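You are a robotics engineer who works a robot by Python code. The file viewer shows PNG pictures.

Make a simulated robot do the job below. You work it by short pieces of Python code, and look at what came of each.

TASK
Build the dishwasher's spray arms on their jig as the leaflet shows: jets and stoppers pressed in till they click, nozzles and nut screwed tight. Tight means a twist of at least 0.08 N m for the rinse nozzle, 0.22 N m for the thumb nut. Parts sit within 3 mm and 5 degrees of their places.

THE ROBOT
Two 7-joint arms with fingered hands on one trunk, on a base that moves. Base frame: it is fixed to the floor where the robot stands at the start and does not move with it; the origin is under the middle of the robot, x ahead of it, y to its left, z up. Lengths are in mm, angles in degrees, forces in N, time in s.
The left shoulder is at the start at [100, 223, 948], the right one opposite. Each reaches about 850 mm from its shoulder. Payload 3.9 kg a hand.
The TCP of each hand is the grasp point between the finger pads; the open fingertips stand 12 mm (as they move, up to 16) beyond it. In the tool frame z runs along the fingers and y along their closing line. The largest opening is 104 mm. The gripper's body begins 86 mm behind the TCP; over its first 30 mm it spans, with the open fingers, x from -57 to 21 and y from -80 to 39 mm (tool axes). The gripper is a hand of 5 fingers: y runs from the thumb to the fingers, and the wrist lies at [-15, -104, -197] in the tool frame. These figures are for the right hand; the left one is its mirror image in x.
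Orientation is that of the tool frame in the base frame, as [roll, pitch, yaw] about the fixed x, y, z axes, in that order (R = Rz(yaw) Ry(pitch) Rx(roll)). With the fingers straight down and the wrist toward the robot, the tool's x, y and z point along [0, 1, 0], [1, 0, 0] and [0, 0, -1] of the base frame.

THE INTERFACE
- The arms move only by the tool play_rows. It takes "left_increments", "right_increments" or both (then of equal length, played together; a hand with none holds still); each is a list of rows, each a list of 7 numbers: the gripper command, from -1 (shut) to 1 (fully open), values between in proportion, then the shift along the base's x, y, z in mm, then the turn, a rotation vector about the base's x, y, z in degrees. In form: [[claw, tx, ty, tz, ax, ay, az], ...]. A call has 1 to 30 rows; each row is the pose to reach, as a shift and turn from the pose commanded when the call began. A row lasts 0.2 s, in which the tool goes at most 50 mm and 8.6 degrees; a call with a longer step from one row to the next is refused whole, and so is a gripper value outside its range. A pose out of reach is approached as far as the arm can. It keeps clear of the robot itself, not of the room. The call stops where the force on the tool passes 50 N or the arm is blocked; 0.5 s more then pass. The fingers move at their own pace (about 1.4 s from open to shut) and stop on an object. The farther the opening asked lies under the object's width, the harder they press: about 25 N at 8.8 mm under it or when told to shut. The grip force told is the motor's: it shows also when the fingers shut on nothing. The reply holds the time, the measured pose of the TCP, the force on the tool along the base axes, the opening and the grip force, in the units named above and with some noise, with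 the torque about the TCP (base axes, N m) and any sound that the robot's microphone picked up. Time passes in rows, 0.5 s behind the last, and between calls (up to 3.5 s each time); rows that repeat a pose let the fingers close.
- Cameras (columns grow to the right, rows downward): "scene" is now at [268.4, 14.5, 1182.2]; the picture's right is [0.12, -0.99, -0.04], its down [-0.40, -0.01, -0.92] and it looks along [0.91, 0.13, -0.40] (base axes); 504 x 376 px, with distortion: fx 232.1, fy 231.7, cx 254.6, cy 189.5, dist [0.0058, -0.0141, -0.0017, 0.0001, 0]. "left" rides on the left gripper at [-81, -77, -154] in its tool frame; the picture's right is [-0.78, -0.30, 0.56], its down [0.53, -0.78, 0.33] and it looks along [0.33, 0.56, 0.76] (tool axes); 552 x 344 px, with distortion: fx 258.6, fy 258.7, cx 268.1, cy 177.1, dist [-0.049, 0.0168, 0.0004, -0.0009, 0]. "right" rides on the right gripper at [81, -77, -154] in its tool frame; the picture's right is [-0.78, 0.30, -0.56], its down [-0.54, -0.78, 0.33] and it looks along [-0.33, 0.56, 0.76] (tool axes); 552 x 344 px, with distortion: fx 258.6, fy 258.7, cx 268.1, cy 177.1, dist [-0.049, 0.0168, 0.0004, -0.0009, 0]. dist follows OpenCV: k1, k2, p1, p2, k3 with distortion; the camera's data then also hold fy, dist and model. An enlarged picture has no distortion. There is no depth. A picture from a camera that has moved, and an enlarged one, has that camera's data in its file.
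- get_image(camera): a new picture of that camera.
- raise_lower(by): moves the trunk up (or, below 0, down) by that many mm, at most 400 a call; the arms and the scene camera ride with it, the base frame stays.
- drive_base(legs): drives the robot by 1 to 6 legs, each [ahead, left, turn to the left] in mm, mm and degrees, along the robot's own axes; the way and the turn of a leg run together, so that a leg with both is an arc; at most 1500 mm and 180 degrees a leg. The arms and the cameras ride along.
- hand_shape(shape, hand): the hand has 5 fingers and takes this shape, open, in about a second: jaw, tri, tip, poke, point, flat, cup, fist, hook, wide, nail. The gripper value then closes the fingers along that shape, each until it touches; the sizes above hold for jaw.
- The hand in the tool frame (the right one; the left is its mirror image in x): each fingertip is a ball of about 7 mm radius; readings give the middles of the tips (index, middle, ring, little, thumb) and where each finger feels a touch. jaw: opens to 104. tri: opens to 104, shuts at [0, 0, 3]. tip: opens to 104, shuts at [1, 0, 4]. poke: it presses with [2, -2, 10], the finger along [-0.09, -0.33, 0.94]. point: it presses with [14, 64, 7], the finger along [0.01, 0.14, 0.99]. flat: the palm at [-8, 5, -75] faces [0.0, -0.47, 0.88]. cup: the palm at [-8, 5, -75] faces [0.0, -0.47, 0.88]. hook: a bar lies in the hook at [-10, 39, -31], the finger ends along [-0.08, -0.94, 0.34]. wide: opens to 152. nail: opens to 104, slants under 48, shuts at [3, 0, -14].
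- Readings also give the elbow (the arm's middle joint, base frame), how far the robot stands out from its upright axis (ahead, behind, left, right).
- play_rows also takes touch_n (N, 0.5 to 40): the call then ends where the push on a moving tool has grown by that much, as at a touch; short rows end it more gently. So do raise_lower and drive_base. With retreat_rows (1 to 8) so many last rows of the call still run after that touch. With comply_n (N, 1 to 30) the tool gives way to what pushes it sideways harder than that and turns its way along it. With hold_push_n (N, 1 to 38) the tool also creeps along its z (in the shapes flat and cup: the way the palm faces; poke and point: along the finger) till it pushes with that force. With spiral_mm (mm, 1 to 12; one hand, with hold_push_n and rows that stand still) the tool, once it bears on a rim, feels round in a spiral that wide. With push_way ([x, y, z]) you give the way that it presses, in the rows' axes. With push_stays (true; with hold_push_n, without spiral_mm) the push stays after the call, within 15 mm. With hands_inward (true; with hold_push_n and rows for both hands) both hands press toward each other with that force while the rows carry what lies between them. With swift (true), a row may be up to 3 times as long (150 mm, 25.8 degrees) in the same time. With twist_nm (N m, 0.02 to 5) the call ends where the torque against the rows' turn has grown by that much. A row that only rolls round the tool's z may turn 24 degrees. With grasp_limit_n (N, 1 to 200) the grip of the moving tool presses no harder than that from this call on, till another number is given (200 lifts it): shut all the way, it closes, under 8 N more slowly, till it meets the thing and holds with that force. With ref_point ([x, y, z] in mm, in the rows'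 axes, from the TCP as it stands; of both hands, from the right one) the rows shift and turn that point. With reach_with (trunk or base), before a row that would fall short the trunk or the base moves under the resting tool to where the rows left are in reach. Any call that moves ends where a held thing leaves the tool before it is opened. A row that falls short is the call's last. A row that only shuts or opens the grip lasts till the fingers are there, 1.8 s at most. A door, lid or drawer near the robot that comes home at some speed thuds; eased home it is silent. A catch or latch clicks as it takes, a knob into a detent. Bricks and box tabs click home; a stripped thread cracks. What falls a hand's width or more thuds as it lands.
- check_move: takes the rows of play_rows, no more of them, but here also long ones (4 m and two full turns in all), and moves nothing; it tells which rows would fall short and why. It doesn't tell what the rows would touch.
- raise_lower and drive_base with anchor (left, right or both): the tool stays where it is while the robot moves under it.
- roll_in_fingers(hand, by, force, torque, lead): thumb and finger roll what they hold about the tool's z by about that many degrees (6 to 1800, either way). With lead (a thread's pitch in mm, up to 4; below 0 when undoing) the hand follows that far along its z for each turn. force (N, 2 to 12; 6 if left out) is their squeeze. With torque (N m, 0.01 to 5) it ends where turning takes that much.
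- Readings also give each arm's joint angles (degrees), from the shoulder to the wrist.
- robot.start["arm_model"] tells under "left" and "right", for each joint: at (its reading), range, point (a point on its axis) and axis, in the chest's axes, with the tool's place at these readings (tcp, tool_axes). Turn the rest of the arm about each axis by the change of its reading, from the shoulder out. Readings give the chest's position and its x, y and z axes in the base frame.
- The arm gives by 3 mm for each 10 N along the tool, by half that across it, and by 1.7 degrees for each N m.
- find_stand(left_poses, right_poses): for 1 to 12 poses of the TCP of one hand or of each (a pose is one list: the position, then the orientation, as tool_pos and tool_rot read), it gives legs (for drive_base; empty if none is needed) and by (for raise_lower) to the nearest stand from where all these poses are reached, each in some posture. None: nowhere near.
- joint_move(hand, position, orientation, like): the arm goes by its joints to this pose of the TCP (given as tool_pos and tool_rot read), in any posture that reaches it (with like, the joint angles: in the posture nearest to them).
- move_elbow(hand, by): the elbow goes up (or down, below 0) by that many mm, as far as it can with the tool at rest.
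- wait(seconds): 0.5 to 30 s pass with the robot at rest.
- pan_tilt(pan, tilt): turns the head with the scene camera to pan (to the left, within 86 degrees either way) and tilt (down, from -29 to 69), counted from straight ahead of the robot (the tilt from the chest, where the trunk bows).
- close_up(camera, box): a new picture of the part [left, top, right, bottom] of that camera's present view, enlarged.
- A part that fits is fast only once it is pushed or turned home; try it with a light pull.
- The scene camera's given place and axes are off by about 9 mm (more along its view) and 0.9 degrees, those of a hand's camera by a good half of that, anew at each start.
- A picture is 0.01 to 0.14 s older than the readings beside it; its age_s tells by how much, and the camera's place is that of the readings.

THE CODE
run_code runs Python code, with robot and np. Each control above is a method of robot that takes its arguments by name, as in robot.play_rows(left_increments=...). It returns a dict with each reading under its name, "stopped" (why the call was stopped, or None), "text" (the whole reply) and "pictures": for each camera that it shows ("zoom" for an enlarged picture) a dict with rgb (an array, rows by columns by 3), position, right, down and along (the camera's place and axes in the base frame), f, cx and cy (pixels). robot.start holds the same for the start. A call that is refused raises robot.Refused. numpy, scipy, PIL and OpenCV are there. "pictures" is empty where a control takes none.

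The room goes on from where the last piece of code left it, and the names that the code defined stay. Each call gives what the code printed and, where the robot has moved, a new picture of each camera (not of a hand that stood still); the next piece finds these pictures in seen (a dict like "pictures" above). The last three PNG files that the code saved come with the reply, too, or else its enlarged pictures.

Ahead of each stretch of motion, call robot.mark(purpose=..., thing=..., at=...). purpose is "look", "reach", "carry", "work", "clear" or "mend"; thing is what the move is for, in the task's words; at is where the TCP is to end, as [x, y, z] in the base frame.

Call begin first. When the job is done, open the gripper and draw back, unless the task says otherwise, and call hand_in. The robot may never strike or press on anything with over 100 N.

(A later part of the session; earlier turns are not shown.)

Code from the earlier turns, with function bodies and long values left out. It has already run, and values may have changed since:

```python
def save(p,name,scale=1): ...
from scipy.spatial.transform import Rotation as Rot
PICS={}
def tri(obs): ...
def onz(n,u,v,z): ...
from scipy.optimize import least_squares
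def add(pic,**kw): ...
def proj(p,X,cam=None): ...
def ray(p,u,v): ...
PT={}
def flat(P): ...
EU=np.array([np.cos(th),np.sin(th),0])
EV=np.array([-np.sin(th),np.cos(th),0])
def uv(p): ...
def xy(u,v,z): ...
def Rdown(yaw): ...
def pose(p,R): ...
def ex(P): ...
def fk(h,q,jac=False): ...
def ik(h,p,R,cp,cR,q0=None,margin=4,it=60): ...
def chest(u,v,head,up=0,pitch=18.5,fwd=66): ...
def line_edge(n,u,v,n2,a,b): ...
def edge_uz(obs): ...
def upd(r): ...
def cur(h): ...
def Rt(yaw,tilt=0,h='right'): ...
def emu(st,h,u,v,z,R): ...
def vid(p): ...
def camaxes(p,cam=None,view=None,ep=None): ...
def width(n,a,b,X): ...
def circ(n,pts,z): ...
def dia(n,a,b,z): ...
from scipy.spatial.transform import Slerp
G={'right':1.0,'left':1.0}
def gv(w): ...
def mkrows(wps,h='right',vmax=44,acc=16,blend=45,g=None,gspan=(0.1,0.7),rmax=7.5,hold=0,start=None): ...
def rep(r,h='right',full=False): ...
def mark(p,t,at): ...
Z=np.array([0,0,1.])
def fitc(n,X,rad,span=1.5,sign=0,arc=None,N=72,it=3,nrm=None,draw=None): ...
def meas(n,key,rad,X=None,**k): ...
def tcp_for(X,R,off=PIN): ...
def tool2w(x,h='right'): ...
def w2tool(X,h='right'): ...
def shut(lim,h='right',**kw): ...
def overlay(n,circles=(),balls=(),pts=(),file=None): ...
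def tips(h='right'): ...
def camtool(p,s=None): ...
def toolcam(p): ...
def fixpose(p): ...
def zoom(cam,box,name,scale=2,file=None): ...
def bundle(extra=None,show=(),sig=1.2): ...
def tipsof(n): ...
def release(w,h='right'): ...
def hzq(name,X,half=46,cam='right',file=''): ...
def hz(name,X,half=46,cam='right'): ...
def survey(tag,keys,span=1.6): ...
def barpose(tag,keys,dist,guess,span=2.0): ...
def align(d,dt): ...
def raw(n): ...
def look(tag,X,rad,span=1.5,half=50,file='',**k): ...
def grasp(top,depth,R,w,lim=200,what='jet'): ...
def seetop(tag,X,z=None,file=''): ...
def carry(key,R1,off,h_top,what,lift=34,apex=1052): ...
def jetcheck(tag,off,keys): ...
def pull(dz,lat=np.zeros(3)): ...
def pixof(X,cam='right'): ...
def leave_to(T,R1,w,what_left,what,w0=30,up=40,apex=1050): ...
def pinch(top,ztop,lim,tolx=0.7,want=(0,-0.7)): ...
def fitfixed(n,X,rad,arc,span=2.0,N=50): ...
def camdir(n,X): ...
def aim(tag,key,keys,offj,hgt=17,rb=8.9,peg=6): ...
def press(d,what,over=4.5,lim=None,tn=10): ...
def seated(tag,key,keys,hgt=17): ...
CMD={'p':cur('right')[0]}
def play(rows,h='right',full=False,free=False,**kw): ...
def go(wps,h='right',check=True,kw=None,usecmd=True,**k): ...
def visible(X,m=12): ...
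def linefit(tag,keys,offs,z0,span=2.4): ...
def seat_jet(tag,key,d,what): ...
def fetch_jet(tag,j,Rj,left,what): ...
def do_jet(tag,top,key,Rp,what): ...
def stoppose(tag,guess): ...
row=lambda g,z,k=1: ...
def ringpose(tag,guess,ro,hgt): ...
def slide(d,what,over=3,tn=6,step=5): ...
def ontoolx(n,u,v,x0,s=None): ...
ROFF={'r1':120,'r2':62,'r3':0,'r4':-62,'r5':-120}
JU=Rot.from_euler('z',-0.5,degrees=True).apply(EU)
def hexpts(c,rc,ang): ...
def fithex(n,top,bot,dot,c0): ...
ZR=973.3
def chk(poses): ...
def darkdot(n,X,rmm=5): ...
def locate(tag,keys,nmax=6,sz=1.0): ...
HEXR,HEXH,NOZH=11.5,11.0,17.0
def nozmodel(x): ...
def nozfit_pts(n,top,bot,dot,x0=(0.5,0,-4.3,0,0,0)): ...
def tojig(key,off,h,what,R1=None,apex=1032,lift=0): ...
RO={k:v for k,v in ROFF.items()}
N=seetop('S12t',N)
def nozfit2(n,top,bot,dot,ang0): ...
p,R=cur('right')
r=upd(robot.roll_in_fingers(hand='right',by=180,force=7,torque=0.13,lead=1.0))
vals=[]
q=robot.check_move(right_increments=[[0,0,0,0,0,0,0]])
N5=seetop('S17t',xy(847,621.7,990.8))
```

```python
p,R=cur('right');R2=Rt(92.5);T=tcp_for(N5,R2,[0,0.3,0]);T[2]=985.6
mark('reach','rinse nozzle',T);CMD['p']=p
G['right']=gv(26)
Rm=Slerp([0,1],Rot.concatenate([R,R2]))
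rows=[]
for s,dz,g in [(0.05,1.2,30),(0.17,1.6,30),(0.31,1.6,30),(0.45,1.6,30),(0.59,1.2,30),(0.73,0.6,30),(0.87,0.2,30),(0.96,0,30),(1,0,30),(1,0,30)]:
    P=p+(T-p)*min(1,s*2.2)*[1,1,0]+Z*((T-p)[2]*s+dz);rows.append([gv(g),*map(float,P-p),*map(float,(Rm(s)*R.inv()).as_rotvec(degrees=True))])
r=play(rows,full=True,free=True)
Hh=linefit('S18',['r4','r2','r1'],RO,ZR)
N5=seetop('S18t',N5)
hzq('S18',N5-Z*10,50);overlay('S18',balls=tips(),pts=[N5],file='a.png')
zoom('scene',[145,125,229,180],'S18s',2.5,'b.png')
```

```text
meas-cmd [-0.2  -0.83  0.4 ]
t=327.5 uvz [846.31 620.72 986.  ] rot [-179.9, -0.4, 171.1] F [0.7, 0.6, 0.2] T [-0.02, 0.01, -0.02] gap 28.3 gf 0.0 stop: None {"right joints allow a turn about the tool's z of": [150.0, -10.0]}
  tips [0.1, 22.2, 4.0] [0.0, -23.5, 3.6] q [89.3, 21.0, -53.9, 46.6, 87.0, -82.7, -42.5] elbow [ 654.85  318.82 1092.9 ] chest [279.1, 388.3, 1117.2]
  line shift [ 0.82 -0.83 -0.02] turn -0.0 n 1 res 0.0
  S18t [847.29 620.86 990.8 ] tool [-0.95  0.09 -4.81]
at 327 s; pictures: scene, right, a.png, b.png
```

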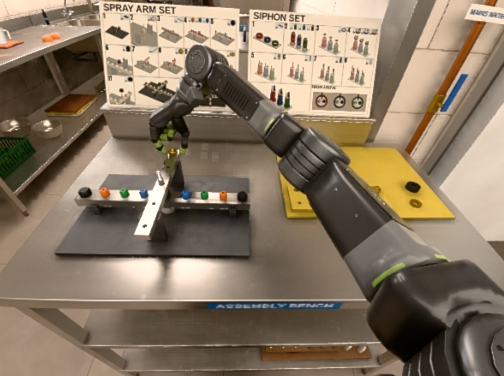

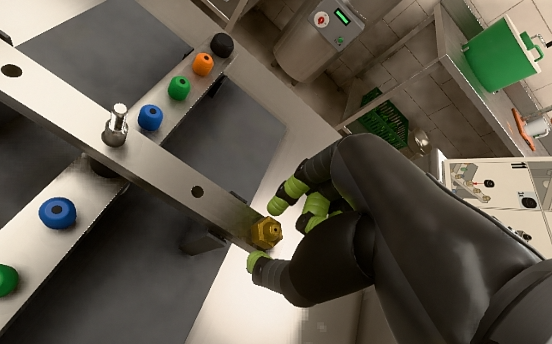

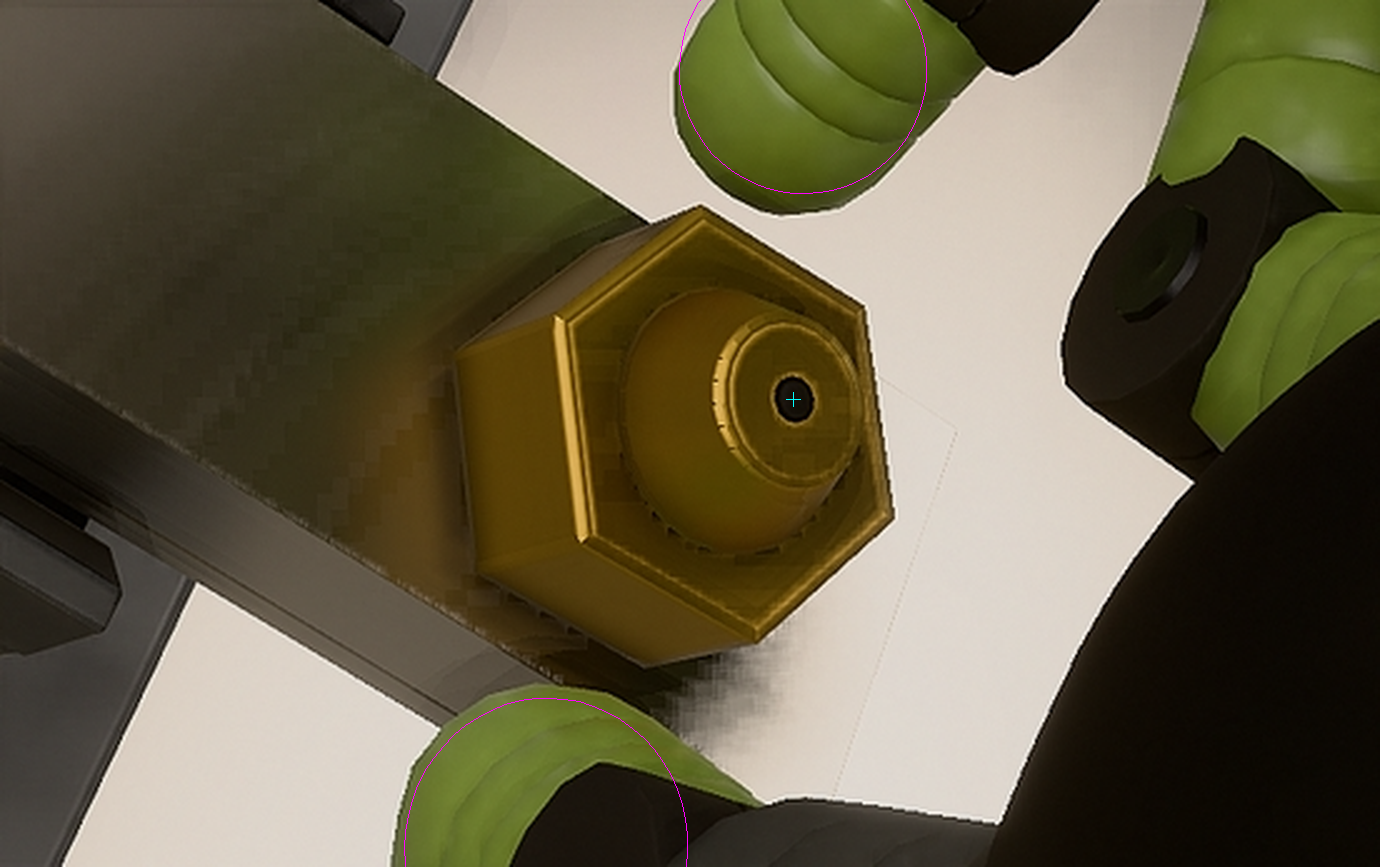

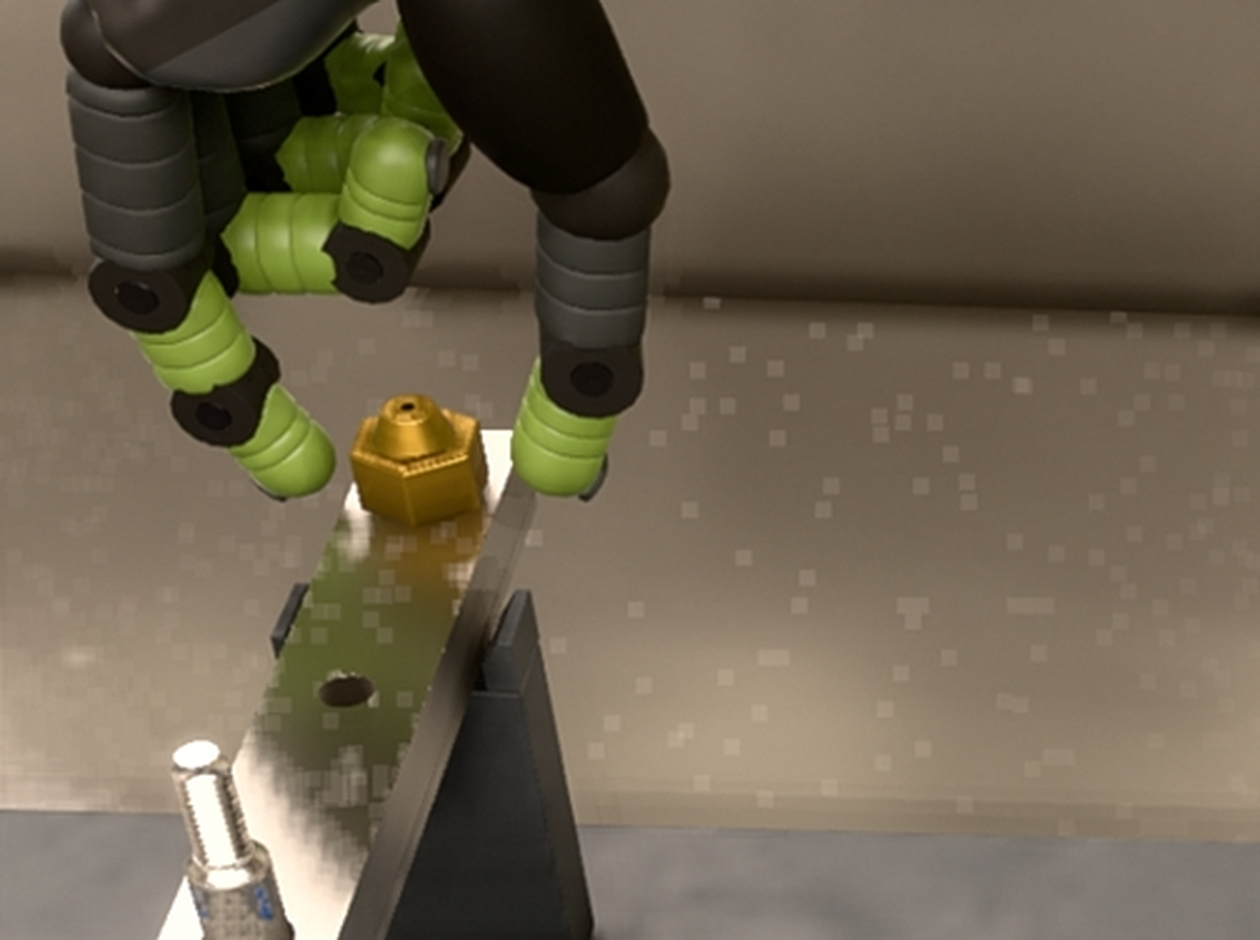

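```python
p,R=cur('right');mark('work','rinse nozzle',p)
r=shut(13)
angs=np.arange(2.5,36,2.5)
r=play([[-1,0,0,0,0,0,-float(a)] for a in angs],full=True,twist_nm=0.12)
N5=seetop('S19t',N5)
hzq('S19',N5-Z*10,50);overlay('S19',balls=tips(),pts=[N5],file='a.png')
zoom('scene',[145,125,229,180],'S19s',2.5,'b.png')
```

```text
meas-cmd [ 0.16 -0.67  0.1 ]
t=328.8 uvz [846.57 620.46 985.9 ] rot [-179.8, -0.2, 170.9] F [1.0, -0.1, 0.4] T [0.0, 0.02, 0.01] gap 14.0 gf 12.8 stop: None {'left_mean force': [-0.19, 0.07, -0.02], 'right_mean force': [0.01, -0.11, 0.21], 'right_touch': [[1.0, 8.2, 4.1], None, None, None, [-0.2, -10.9, 3.8]], "right joints allow a turn about the tool's z of": [150.0, -10.0]}
  tips [0.4, 12.7, 3.9] [0.3, -17.2, 3.0] q [89.3, 21.0, -54.0, 46.7, 86.9, -82.6, -42.2] elbow [ 657.34  316.68 1090.2 ] chest [279.2, 388.2, 1117.2]
  meas-cmd [0. 0. 0.]
t=331.2 uvz [846.52 621.17 984.7 ] rot [-179.5, -0.6, 154.9] F [0.3, -0.8, 0.5] T [0.03, 0.0, 0.1] gap 13.1 gf 13.3 stop: stopped in row 8 (right hand): the torque grew by the amount asked; the commanded pose is now the measured one {'right_touch': [[0.2, 8.5, 4.4], None, None, None, [-1.1, -12.0, 3.1]], "right joints allow a turn about the tool's z of": [130.0, -30.0], 'stopped in row 8 (right hand)': 'the torque grew by the amount asked; the commanded pose is now the measured one'}
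  tips [1.0, 12.2, 4.4] [-2.4, -17.0, 2.8] q [88.2, 25.6, -57.8, 58.1, 81.3, -76.4, -20.4] elbow [ 662.35  294.43 1086.5 ] chest [279.0, 388.1, 1116.8]
  S19t [846.86 618.42 990.8 ] tool [-0.9  -2.65 -6.09]
at 331 s; pictures: scene, right, a.png, b.png
```

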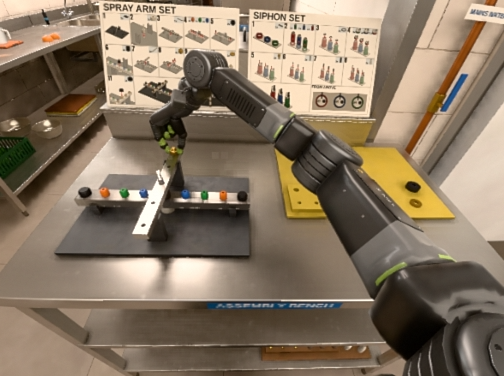

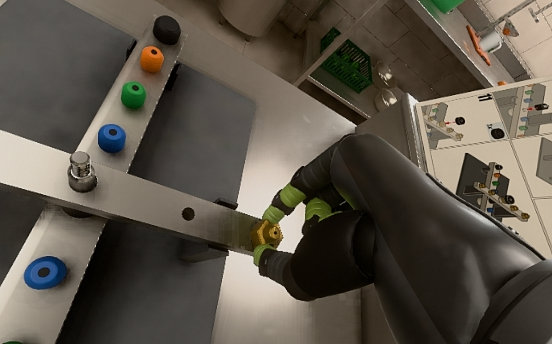

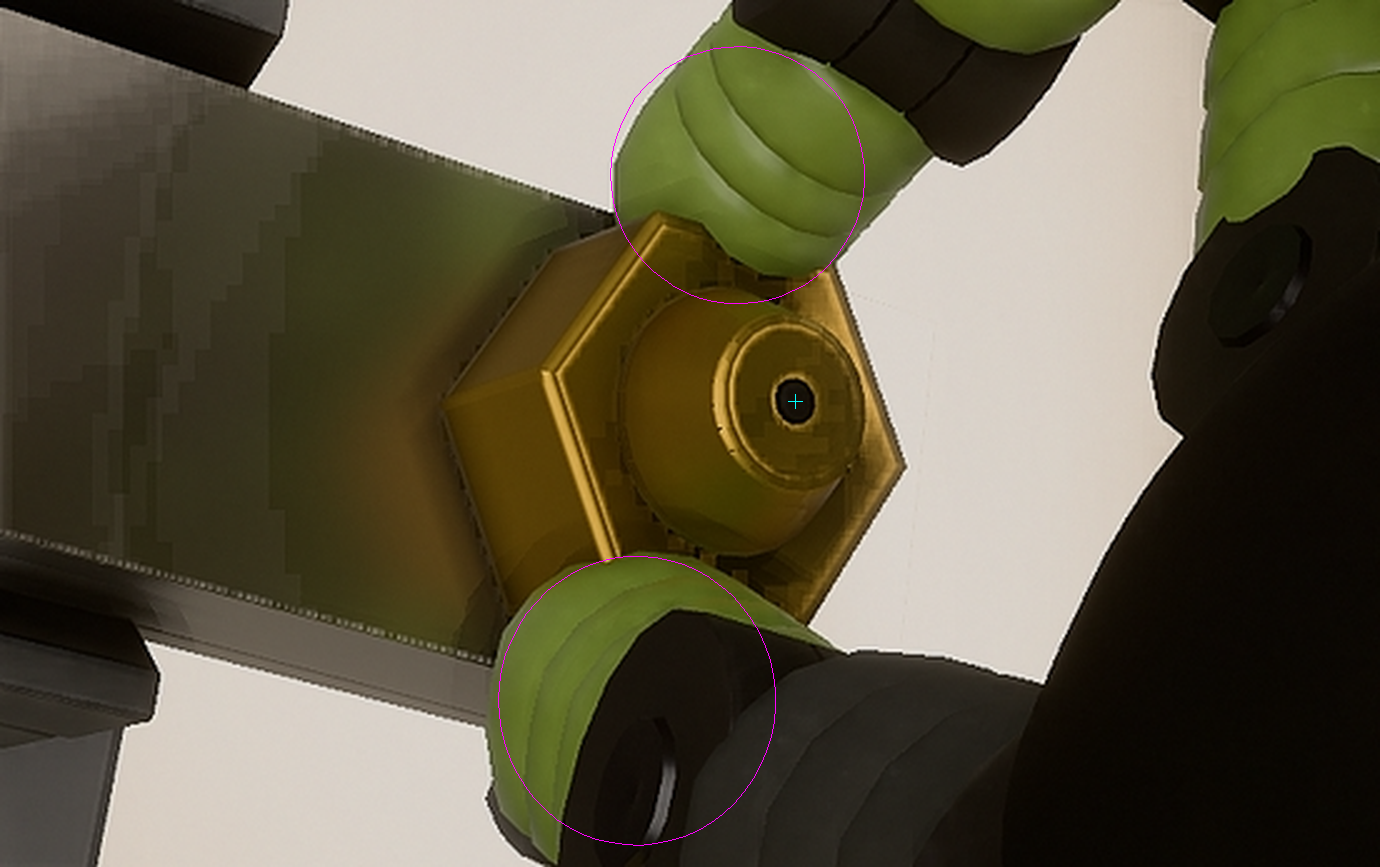

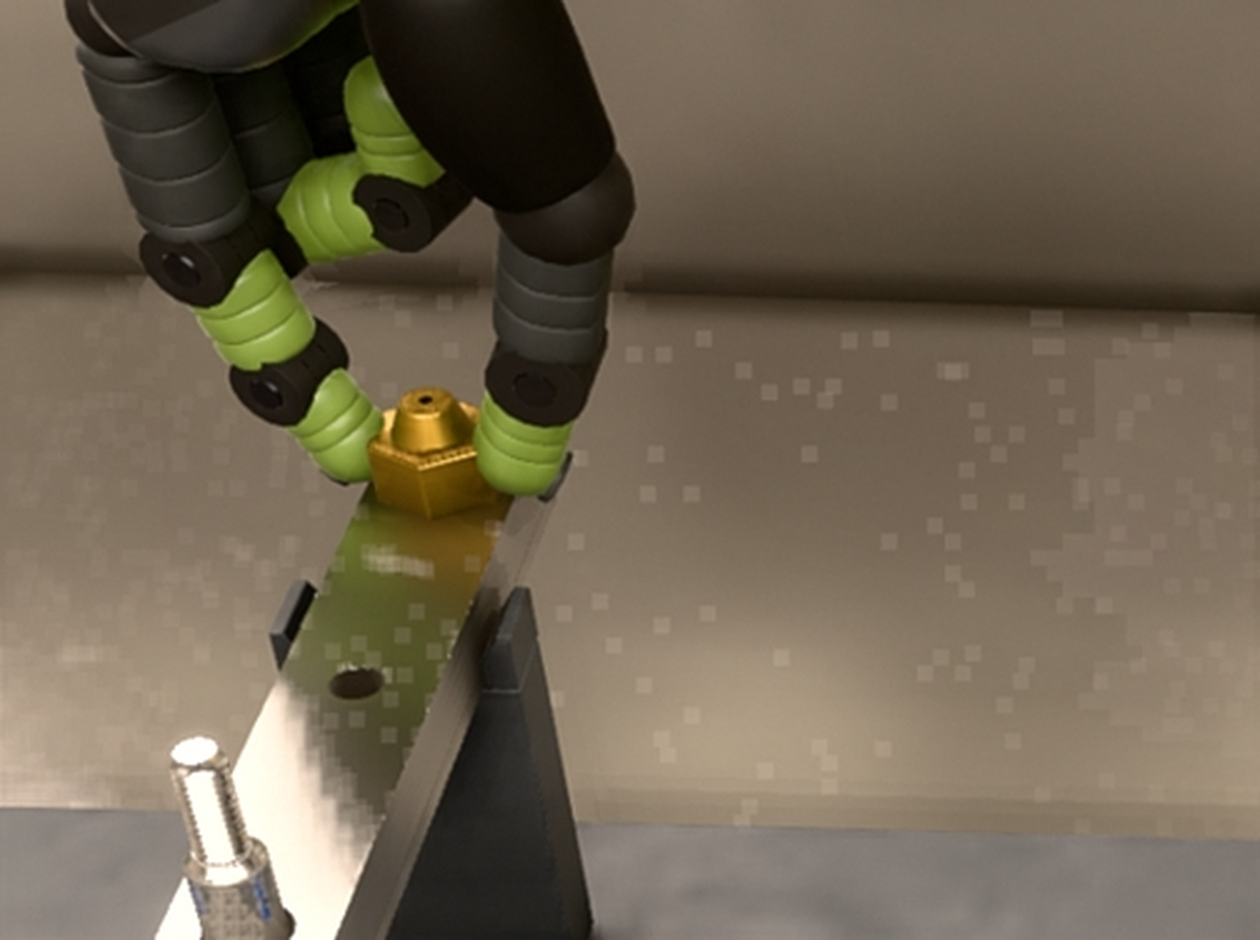

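```python
def hexang(n,top,dot,ztop=None):
    # hex angle (bench frame, mod 60) and arm heading from hole r4
    def f(x):
        c=xy(x[0],x[1],973.8);T=proj(n,hexpts(c+Z*HEXH,x[3],x[2]));r=[proj(n,c+Z*17)-dot]
        for q in top:r.append(T[np.argmin(np.linalg.norm(T-q,axis=1))]-q)
        return np.concatenate(r)
    c=uv(onz(n,*dot,990.8));best=min((least_squares(f,[c[0],c[1],a,11.5]) for a in (0,20,40)),key=lambda s:s.cost);print(n,best.x.round(2),np.abs(best.fun).max().round(1));return best.x
a=hexang('S18',[(700,205),(865,307),(894,517),(758,642),(580,542),(553,317)],(793,399))
b=hexang('S19',[(657,210),(906,466),(606,563),(541,373)],(795,401))
X4=look('S19h',xy(789,620,973.8),4.4,span=2.2)
print(np.degrees(np.arctan2(b[1]-uv(X4)[1],b[0]-uv(X4)[0])))
X4=fitc('S18r4',xy(789.2,620.8,973.8),4.4)[0];print(np.degrees(np.arctan2(a[1]-uv(X4)[1],a[0]-uv(X4)[0])))
```

```text
S18 [847.18 620.79  62.65  11.44] 1.5
S19 [846.54 618.58  59.57  11.06] 13.6
  S19h [789.2  619.79 973.8 ] d [ 0.2  -0.21] dia 8.72 res 0.03
-1.2129569947411938
0.19500423287382235
at 331 s; pictures: 1173_zoom.png
```

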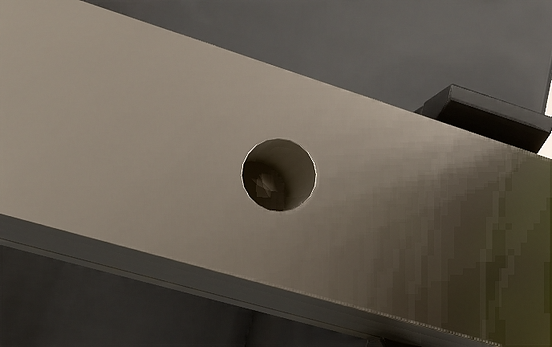

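```python
TS=xy(0.8,-0.9,0)-xy(0,0,0)
def to_nozzle(k,what_left='rinse nozzle'):
    p,R=cur('right');R1=Rt(30);T=tcp_for(PT[k]+TS,R1,[0,0.2,0]);T[2]=916.3;a,b=uv(p),uv(T)
    mark('clear',what_left,p+Z*35);release(31);mark('reach','rinse nozzle',T)
    S=Slerp([0,1],Rot.concatenate([R,R1]))
    wp=[(p*[1,1,0]+Z*1038,R,26),(xy((a[0]+b[0])/2,430,1030),S(0.5),120),(T+Z*58,R1,36),(T,R1)]
    r=go(wp,g=gv(31),gspan=(0.3,0.6),hold=2,acc=13)
    t=locate('T'+k,['h1','h2','n3','n4','hj1','hj2','hj3','ub'],nmax=6,sz=2)
    N=seetop('T'+k+'t',PT[k]+t);hzq('T'+k,N-Z*8,60);overlay('T'+k,balls=tips(),pts=[N],file='a.png');return N
N=to_nozzle('n2')
```

```text
meas-cmd [-0.29 -0.06 -0.3 ]
t=332.7 uvz [846.23 621.11 984.4 ] rot [-179.5, -0.6, 154.8] F [-0.2, 0.6, -0.2] T [-0.01, -0.02, 0.01] gap 29.5 gf 0.0 stop: None {'left_mean force': [0.17, -0.12, 0.03], 'right_mean force': [-0.1, 0.18, 0.32], "right joints allow a turn about the tool's z of": [130.0, -30.0]}
  meas-cmd [0.39 0.78 1.1 ]
t=337.1 uvz [794.2  157.32 917.4 ] rot [179.5, 0.0, 108.7] F [-0.5, 0.0, 0.2] T [0.05, 0.03, 0.01] gap 29.5 gf 0.0 stop: None {'left_mean force': [0.15, 0.35, 0.23], 'right_mean force': [0.1, 0.03, -0.23], "right joints allow a turn about the tool's z of": [100.0, -170.0]}
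  tips [0.3, 23.4, 5.0] [-0.6, -24.3, 3.3] q [63.6, 104.9, -64.6, 106.5, 94.9, -45.1, 1.6] elbow [ 445.88  -48.9  1151.9 ] chest [278.5, 387.6, 1113.8]
  locate [0.52 0.58 0.11] ['h1', 'h2', 'hj1', 'hj2', 'hj3'] res 0.5
  Tn2t [793.48 158.08 918.3 ] tool [ 1.02 -0.23 -0.9 ]
at 337 s; pictures: scene, right, a.png
```

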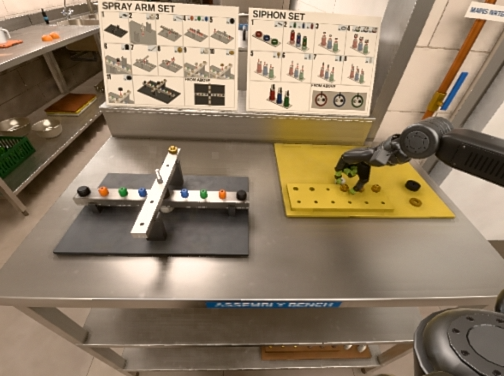

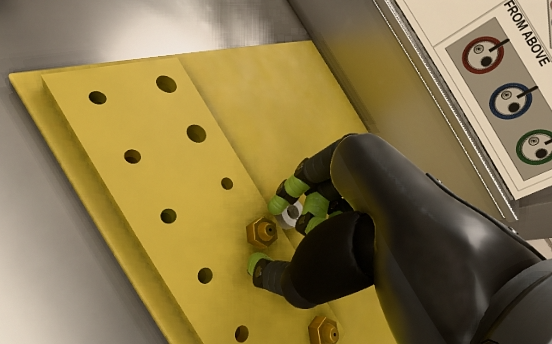

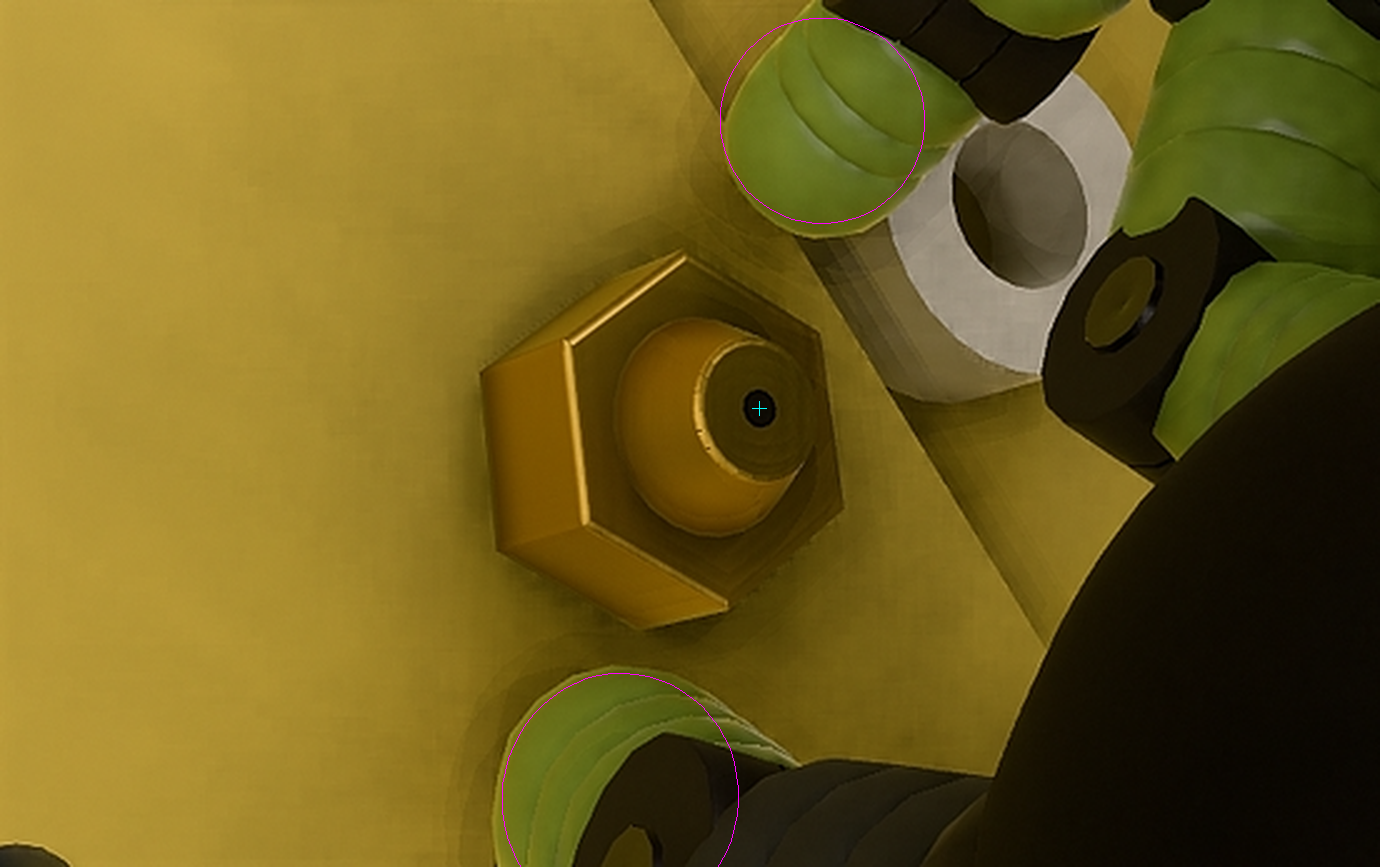

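```python
def grab_nozzle(N):
    p,R=cur('right');e=w2tool(N);dl=R.apply([e[0]-0.0,e[1]-0.2,0])*[1,1,0];D=e[2]+4.1
    mark('reach','rinse nozzle',p+dl-Z*D)
    zs=[D*0.5,D-0.3,D+0.8,D+1.8,D+2.8]
    r=play([[G['right'],*map(float,dl*(0.8 if i==0 else 1)-Z*z),0,0,0] for i,z in enumerate(zs)],touch_n=1.8)
    r=play([[-1,0,0,0,0,0,0]],full=True,grasp_limit_n=6,hold_push_n=2)
    return r
r=grab_nozzle(N)
N=seetop('U1t',tool2w([0.3,0,-4.3]))
hzq('U1',N-Z*8,60);overlay('U1',balls=tips(),pts=[N],file='a.png')
```

```text
meas-cmd [0. 0. 0.]
t=338.6 uvz [792.99 159.22 914.3 ] rot [179.7, 0.1, 108.7] F [-0.4, -0.5, 0.2] T [-0.03, 0.02, 0.0] gap 32.8 gf 0.0 stop: stopped in row 5 (right hand): the force on the tool changed by as much as was asked; the commanded pose now lies on the row's line, as far along as the tool got {"right joints allow a turn about the tool's z of": [100.0, -170.0], 'stopped in row 5 (right hand)': "the force on the tool changed by as much as was asked; the commanded pose now lies on the row's line, as far along as the tool got"}
  meas-cmd [0. 0. 0.]
t=340.7 uvz [793.25 158.45 914.3 ] rot [179.5, 0.0, 108.7] F [-0.9, -0.4, 3.6] T [0.0, -0.01, 0.03] gap 18.5 gf 5.6 stop: None {'right_touch': [[0.9, 11.7, 4.4], None, None, None, [0.1, -11.4, 3.5]], "right joints allow a turn about the tool's z of": [100.0, -170.0]}
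  tips [1.1, 15.8, 4.4] [0.3, -15.2, 1.9] q [63.3, 104.8, -65.0, 106.7, 94.4, -44.3, 2.0] elbow [ 445.03  -50.2  1152.9 ] chest [278.1, 387.8, 1113.9]
  U1t [794.46 157.96 918.6 ] tool [-1.04  0.84 -4.29]
at 341 s; pictures: scene, right, a.png
```

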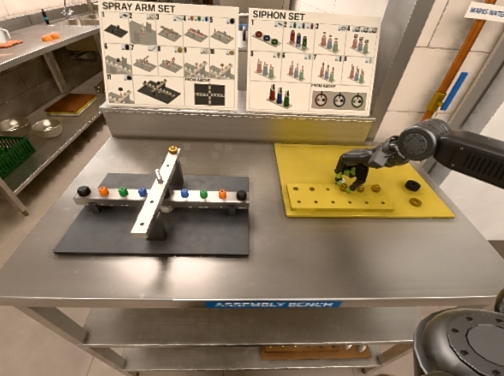

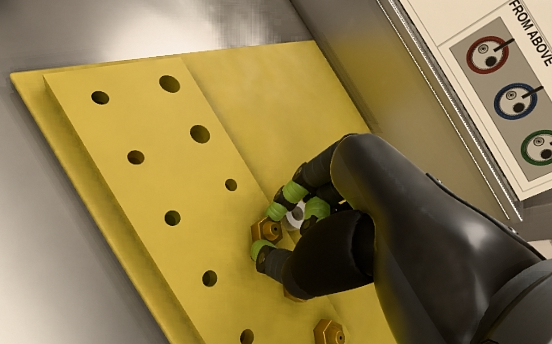

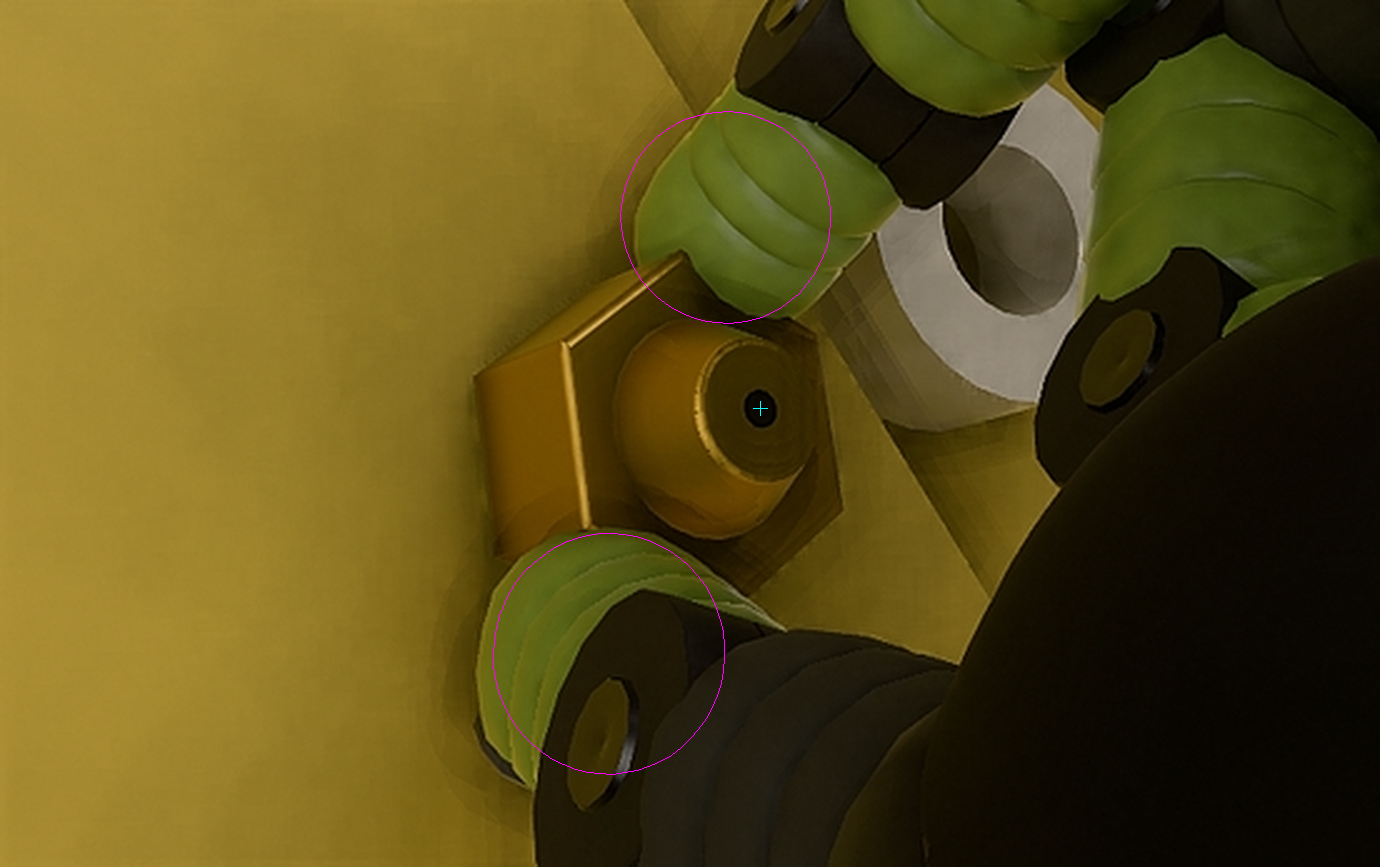

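```python
def tojig(key,off,h,what,R1=None,apex=1032,lift=18):
    R1=R1 or Rt(89.5)
    p,R=cur('right');T=tcp_for(PT[key],R1,[off[0],off[1],0])+Z*h;a,b=uv(p),uv(T);mark('carry',what,T-Z*14)
    S=Slerp([0,1],Rot.concatenate([R,R1]))
    wp=[(p+Z*(lift+30),R,30),(xy((a[0]+b[0])/2,400,apex-12),S(0.55),120),(xy(b[0],b[1],apex),R1,24),(T,R1)]
    return go(wp,hold=2)
r=tojig('r4',(-0.6,0.4),31,'rinse nozzle')
N=seetop('U2t',tool2w([-0.6,0.5,-4.0]))
hzq('U2',N-Z*18,60,file='a.png')
zoom('scene',[140,130,224,185],'U2s',2.5,'b.png')
```

```text
meas-cmd [ 0.54 -0.71 -2.7 ]
t=345.1 uvz [ 788.34  620.56 1001.6 ] rot [-179.5, 0.5, 167.4] F [-0.7, -0.4, -0.9] T [0.0, 0.0, 0.02] gap 18.1 gf 6.3 stop: None {'left_mean force': [0.16, 0.18, -0.06], 'right_mean force': [0.07, -0.22, -0.2], 'right_touch': [[0.5, 11.2, 4.2], None, None, None, [0.3, -9.0, 3.2]], "right joints allow a turn about the tool's z of": [160.0, -50.0]}
  tips [1.1, 15.8, 4.4] [0.8, -14.7, 3.1] q [86.6, 28.2, -55.0, 70.6, 85.2, -81.9, -22.8] elbow [ 663.07  278.14 1079.  ] chest [280.1, 387.4, 1114.8]
  U2t [ 789.43  621.71 1005.6 ] tool [-1.11  1.13 -4.  ]
at 345 s; pictures: scene, right, a.png, b.png
```

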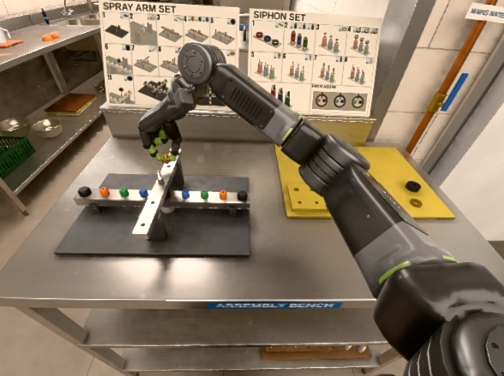

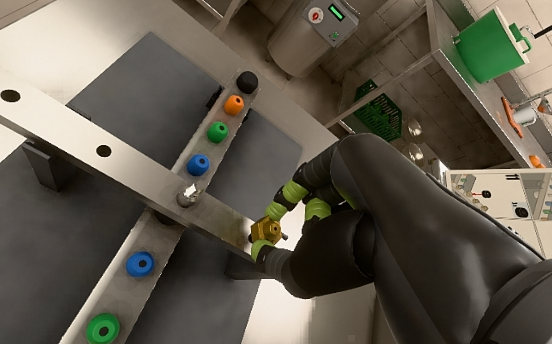

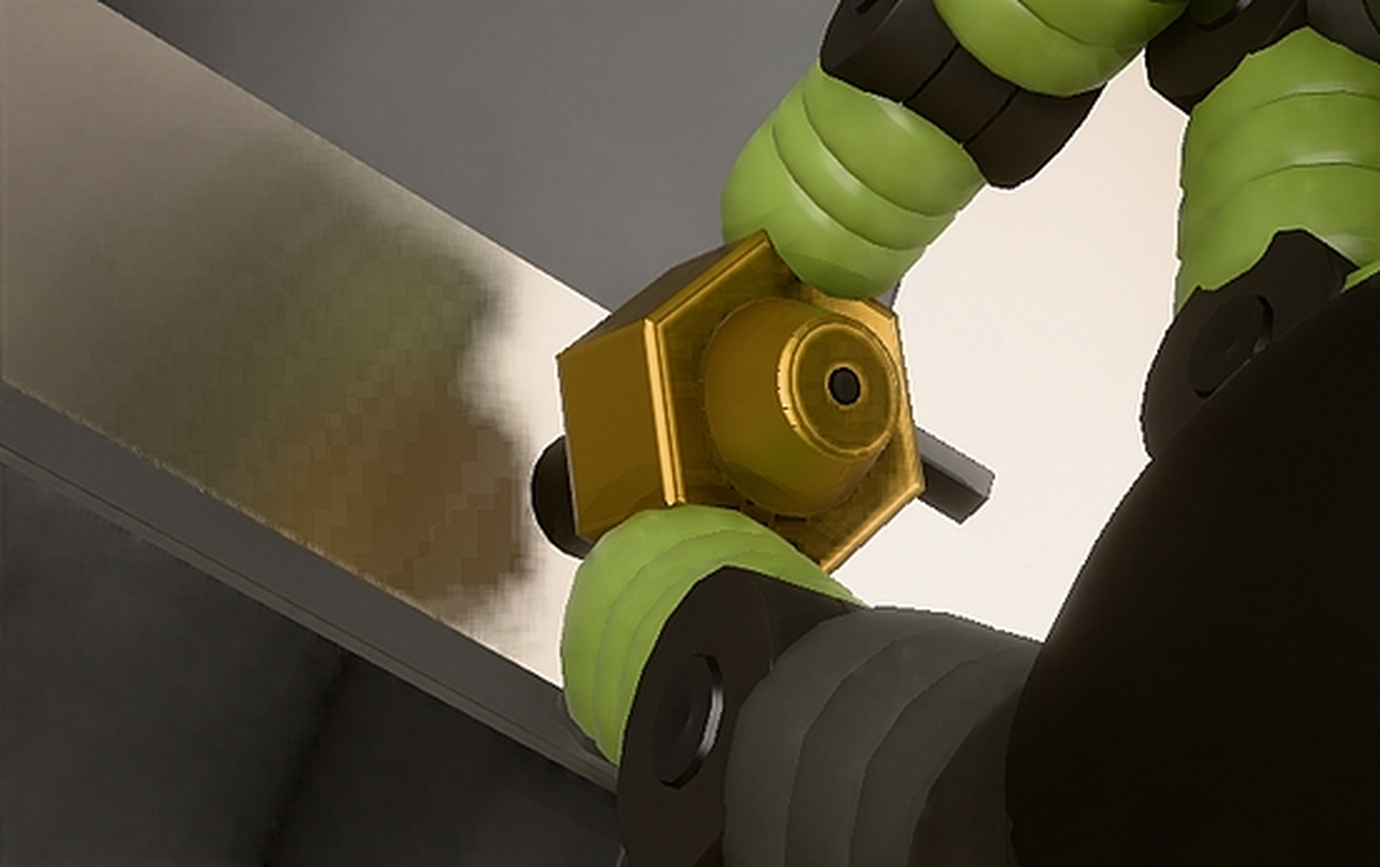

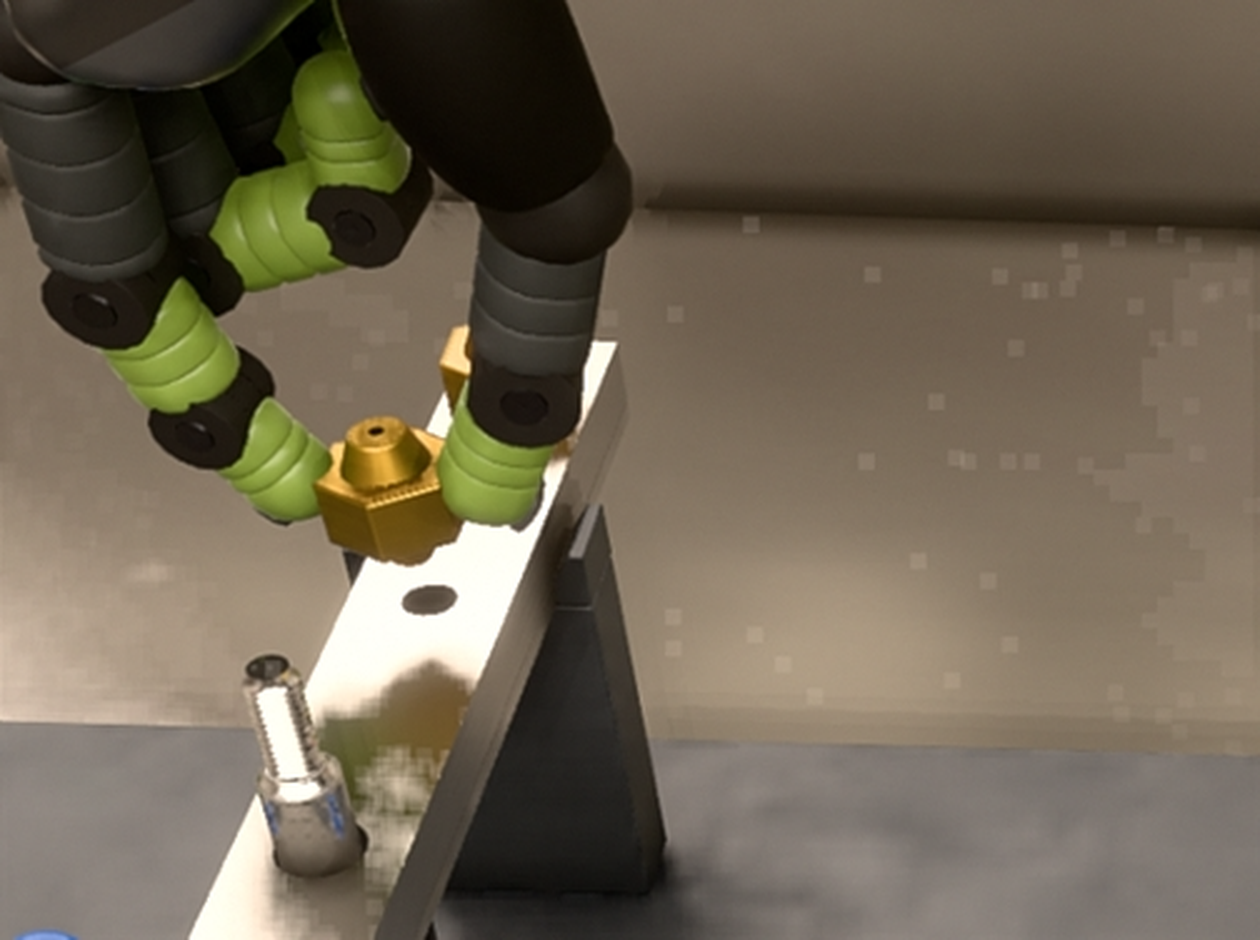

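```python
def holefit(tag,key,others):
    obs=[]
    for k in others:
        if not visible(PT[k],8):continue
        n=tag+k;hzq(n,PT[k],50);raw(n);X=PT[k]
        X0=fitc(n,X,4.4,span=3.2,it=2)[0];X,rad,e=fitc(n,X0,4.4,span=1.5)
        if e<0.1 and abs(rad-4.4)<0.3:obs.append((n,proj(n,X),ROFF[k]));print('  ',k,uv(X),round(rad,2))
    def un(x):return PT['r3']+x[:3],Rot.from_euler('z',x[3],degrees=True).apply(-JU)
    def solve():
        def f(x):
            c,d=un(x);return np.concatenate([(proj(n,c+d*s)-q)/1.5 for n,q,s in obs]+[[x[2]/1.2,x[3]/1.0,x[0]/2.5,x[1]/2.5]])
        s=least_squares(f,np.zeros(4));c,d=un(s.x);print('  shift',uv(s.x[:3]),'turn',round(s.x[3],2),'res',np.abs(s.fun[:-4]).max().round(1) if obs else None);return c+d*ROFF[key]
    X=solve();n=tag+'h';hzq(n,X,46);raw(n);a=camdir(n,X)
    Y,e=fitfixed(n,X,4.4,(a-35,a+75),span=2.0);print('  pred',uv(X),'arc',uv(Y),round(e,2))
    overlay(n,circles=[(Y,4.4,'lime'),(X,4.4,'red')],file='a.png')
    if e<0.08:obs.append((n,proj(n,Y),ROFF[key]));X=solve()
    print('  hole',uv(X));return X
hole=holefit('U3','r4',['r1','r2'])
x=nozfit_pts('U2',[(766,230),(894,316),(923,488),(828,572),(670,502),(645,319)],[(557,356),(577,535)],(843,385))
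```

```text
r2 [667.45 622.41 973.3 ] 4.39
  shift [ 3.01 -0.23 -0.16] turn 0.03 res 0.0
  pred [791.41 621.47 973.14] arc [790.57 619.68 973.14] 0.02
  shift [ 2.76 -0.67 -1.34] turn -0.8 res 0.1
  hole [791.14 620.13 971.96]
[-2.24  2.53 -1.64  3.7   0.18  0.5 ] 11.8
at 345 s; pictures: a.png
```

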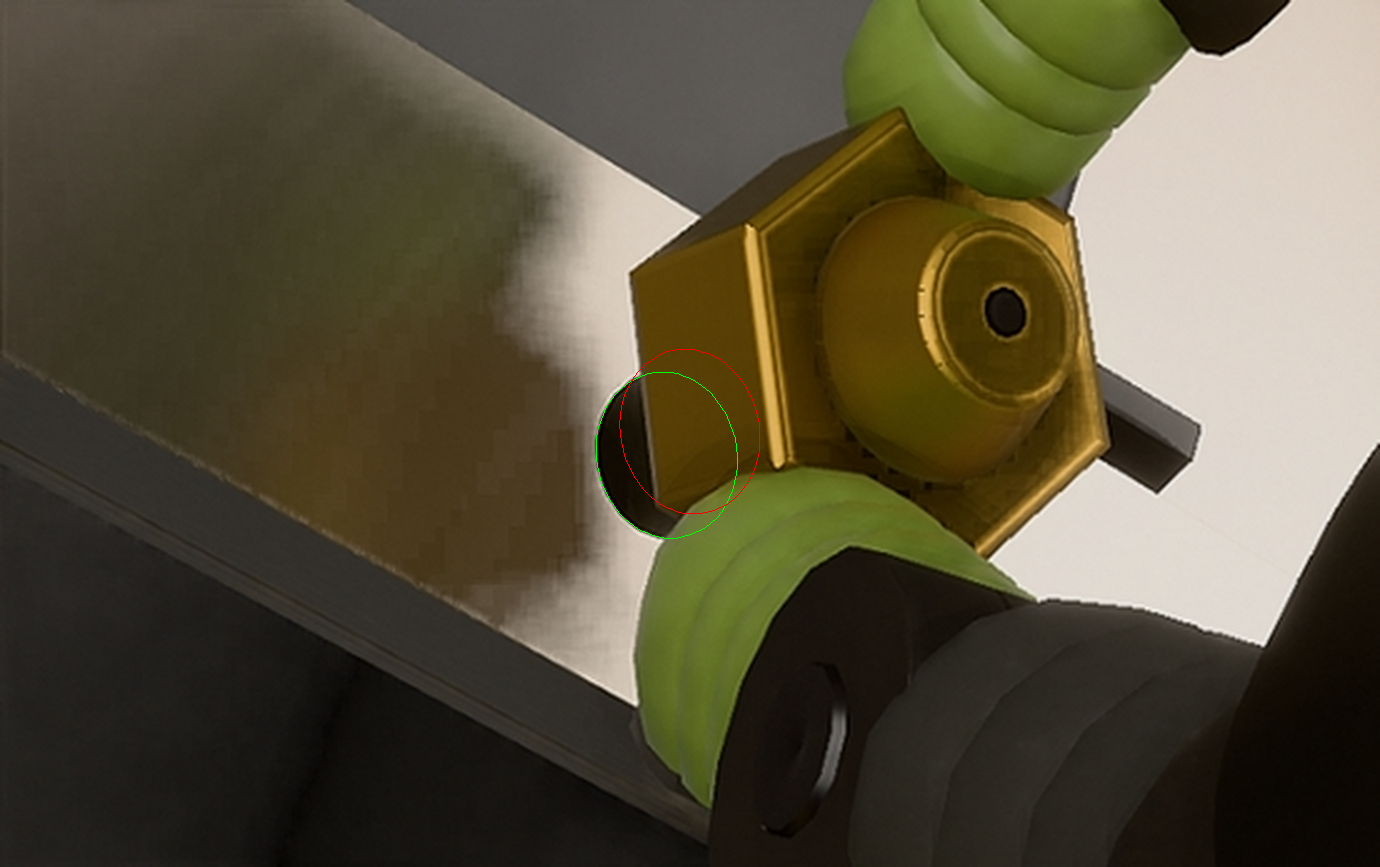

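```python
x=nozfit_pts('U2',[(766,230),(894,316),(923,488),(670,502),(645,319)],[(557,356),(577,535)],(843,385))
def pegtip(x,ztop=-3.6):
    # slide along the view ray to the known top height, then go down the axis
    o=np.array([81,-77,-154.]);top=o+(x[:3]-o)*(ztop-o[2])/(x[2]-o[2])
    return top+Rot.from_rotvec(x[3:6],degrees=True).apply([0,0,24])
print(pegtip(x),uv(tool2w(pegtip(x))),uv(hole))
print(pegtip(np.array([-0.16,0.85,-2.68,1.22,-0.56,-1.1])))
```

```text
[-1.8   1.84 -2.49  2.64  0.53  0.81] 3.3
[-0.96  0.15 20.37] [789.47 620.52 981.23] [791.14 620.13 971.96]
[ 0.09 -0.13 20.39]
at 345 s; pictures: none, as the robot has not moved
```

```python
def set_nozzle(hole,peg,bias=(0,0)):
    d=(hole-tool2w(peg))*[1,1,0]+EU*bias[0]+EV*bias[1];p,R=cur('right');D=p[2]-(hole[2]+16.8);print(uv(d),D)
    mark('carry','rinse nozzle',p+d-Z*D)
    zs=[1.0,3.0]+list(np.arange(5.5,D-3,2.5))+list(np.arange(D-2,D+5.1,1.5))
    r=play([[-1,*map(float,d*(0.7 if i==0 else 1)-Z*z),0,0,0] for i,z in enumerate(zs)],full=True,touch_n=2.0)
    print('  went',round(p[2]-cur('right')[0][2],1),'of',round(D,1));return r
r=set_nozzle(hole,pegtip(x),(-0.15,-0.2))
N=seetop('U4t',tool2w([-1,1,-4.0]))
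hzq('U4',N-Z*14,50,file='a.png')
zoom('scene',[140,130,224,185],'U4s',2.5,'b.png')
```

```text
[ 1.52 -0.59 -0.  ] 12.841753972756578
  meas-cmd [0. 0. 0.]
t=347.4 uvz [789.92 621.29 989.9 ] rot [-179.5, 0.3, 167.6] F [0.9, -0.1, 0.0] T [0.05, -0.03, -0.02] gap 18.0 gf 6.1 stop: stopped in row 9 (right hand): the force on the tool changed by as much as was asked; the commanded pose now lies on the row's line, as far along as the tool got {'right_touch': [[1.2, 11.2, 4.6], None, None, None, [0.6, -9.0, 2.6]], "right joints allow a turn about the tool's z of": [160.0, -50.0], 'stopped in row 9 (right hand)': "the force on the tool changed by as much as was asked; the commanded pose now lies on the row's line, as far along as the tool got"}
  tips [1.4, 14.7, 4.7] [0.8, -14.7, 3.1] q [85.1, 28.4, -55.0, 70.6, 84.7, -80.9, -23.5] elbow [ 660.4   273.81 1071.8 ] chest [279.9, 387.5, 1114.8]
  went 11.7 of 12.8
  U4t [790.88 621.88 993.9 ] tool [-0.97  0.56 -4.  ]
at 347 s; pictures: scene, right, a.png, b.png
```

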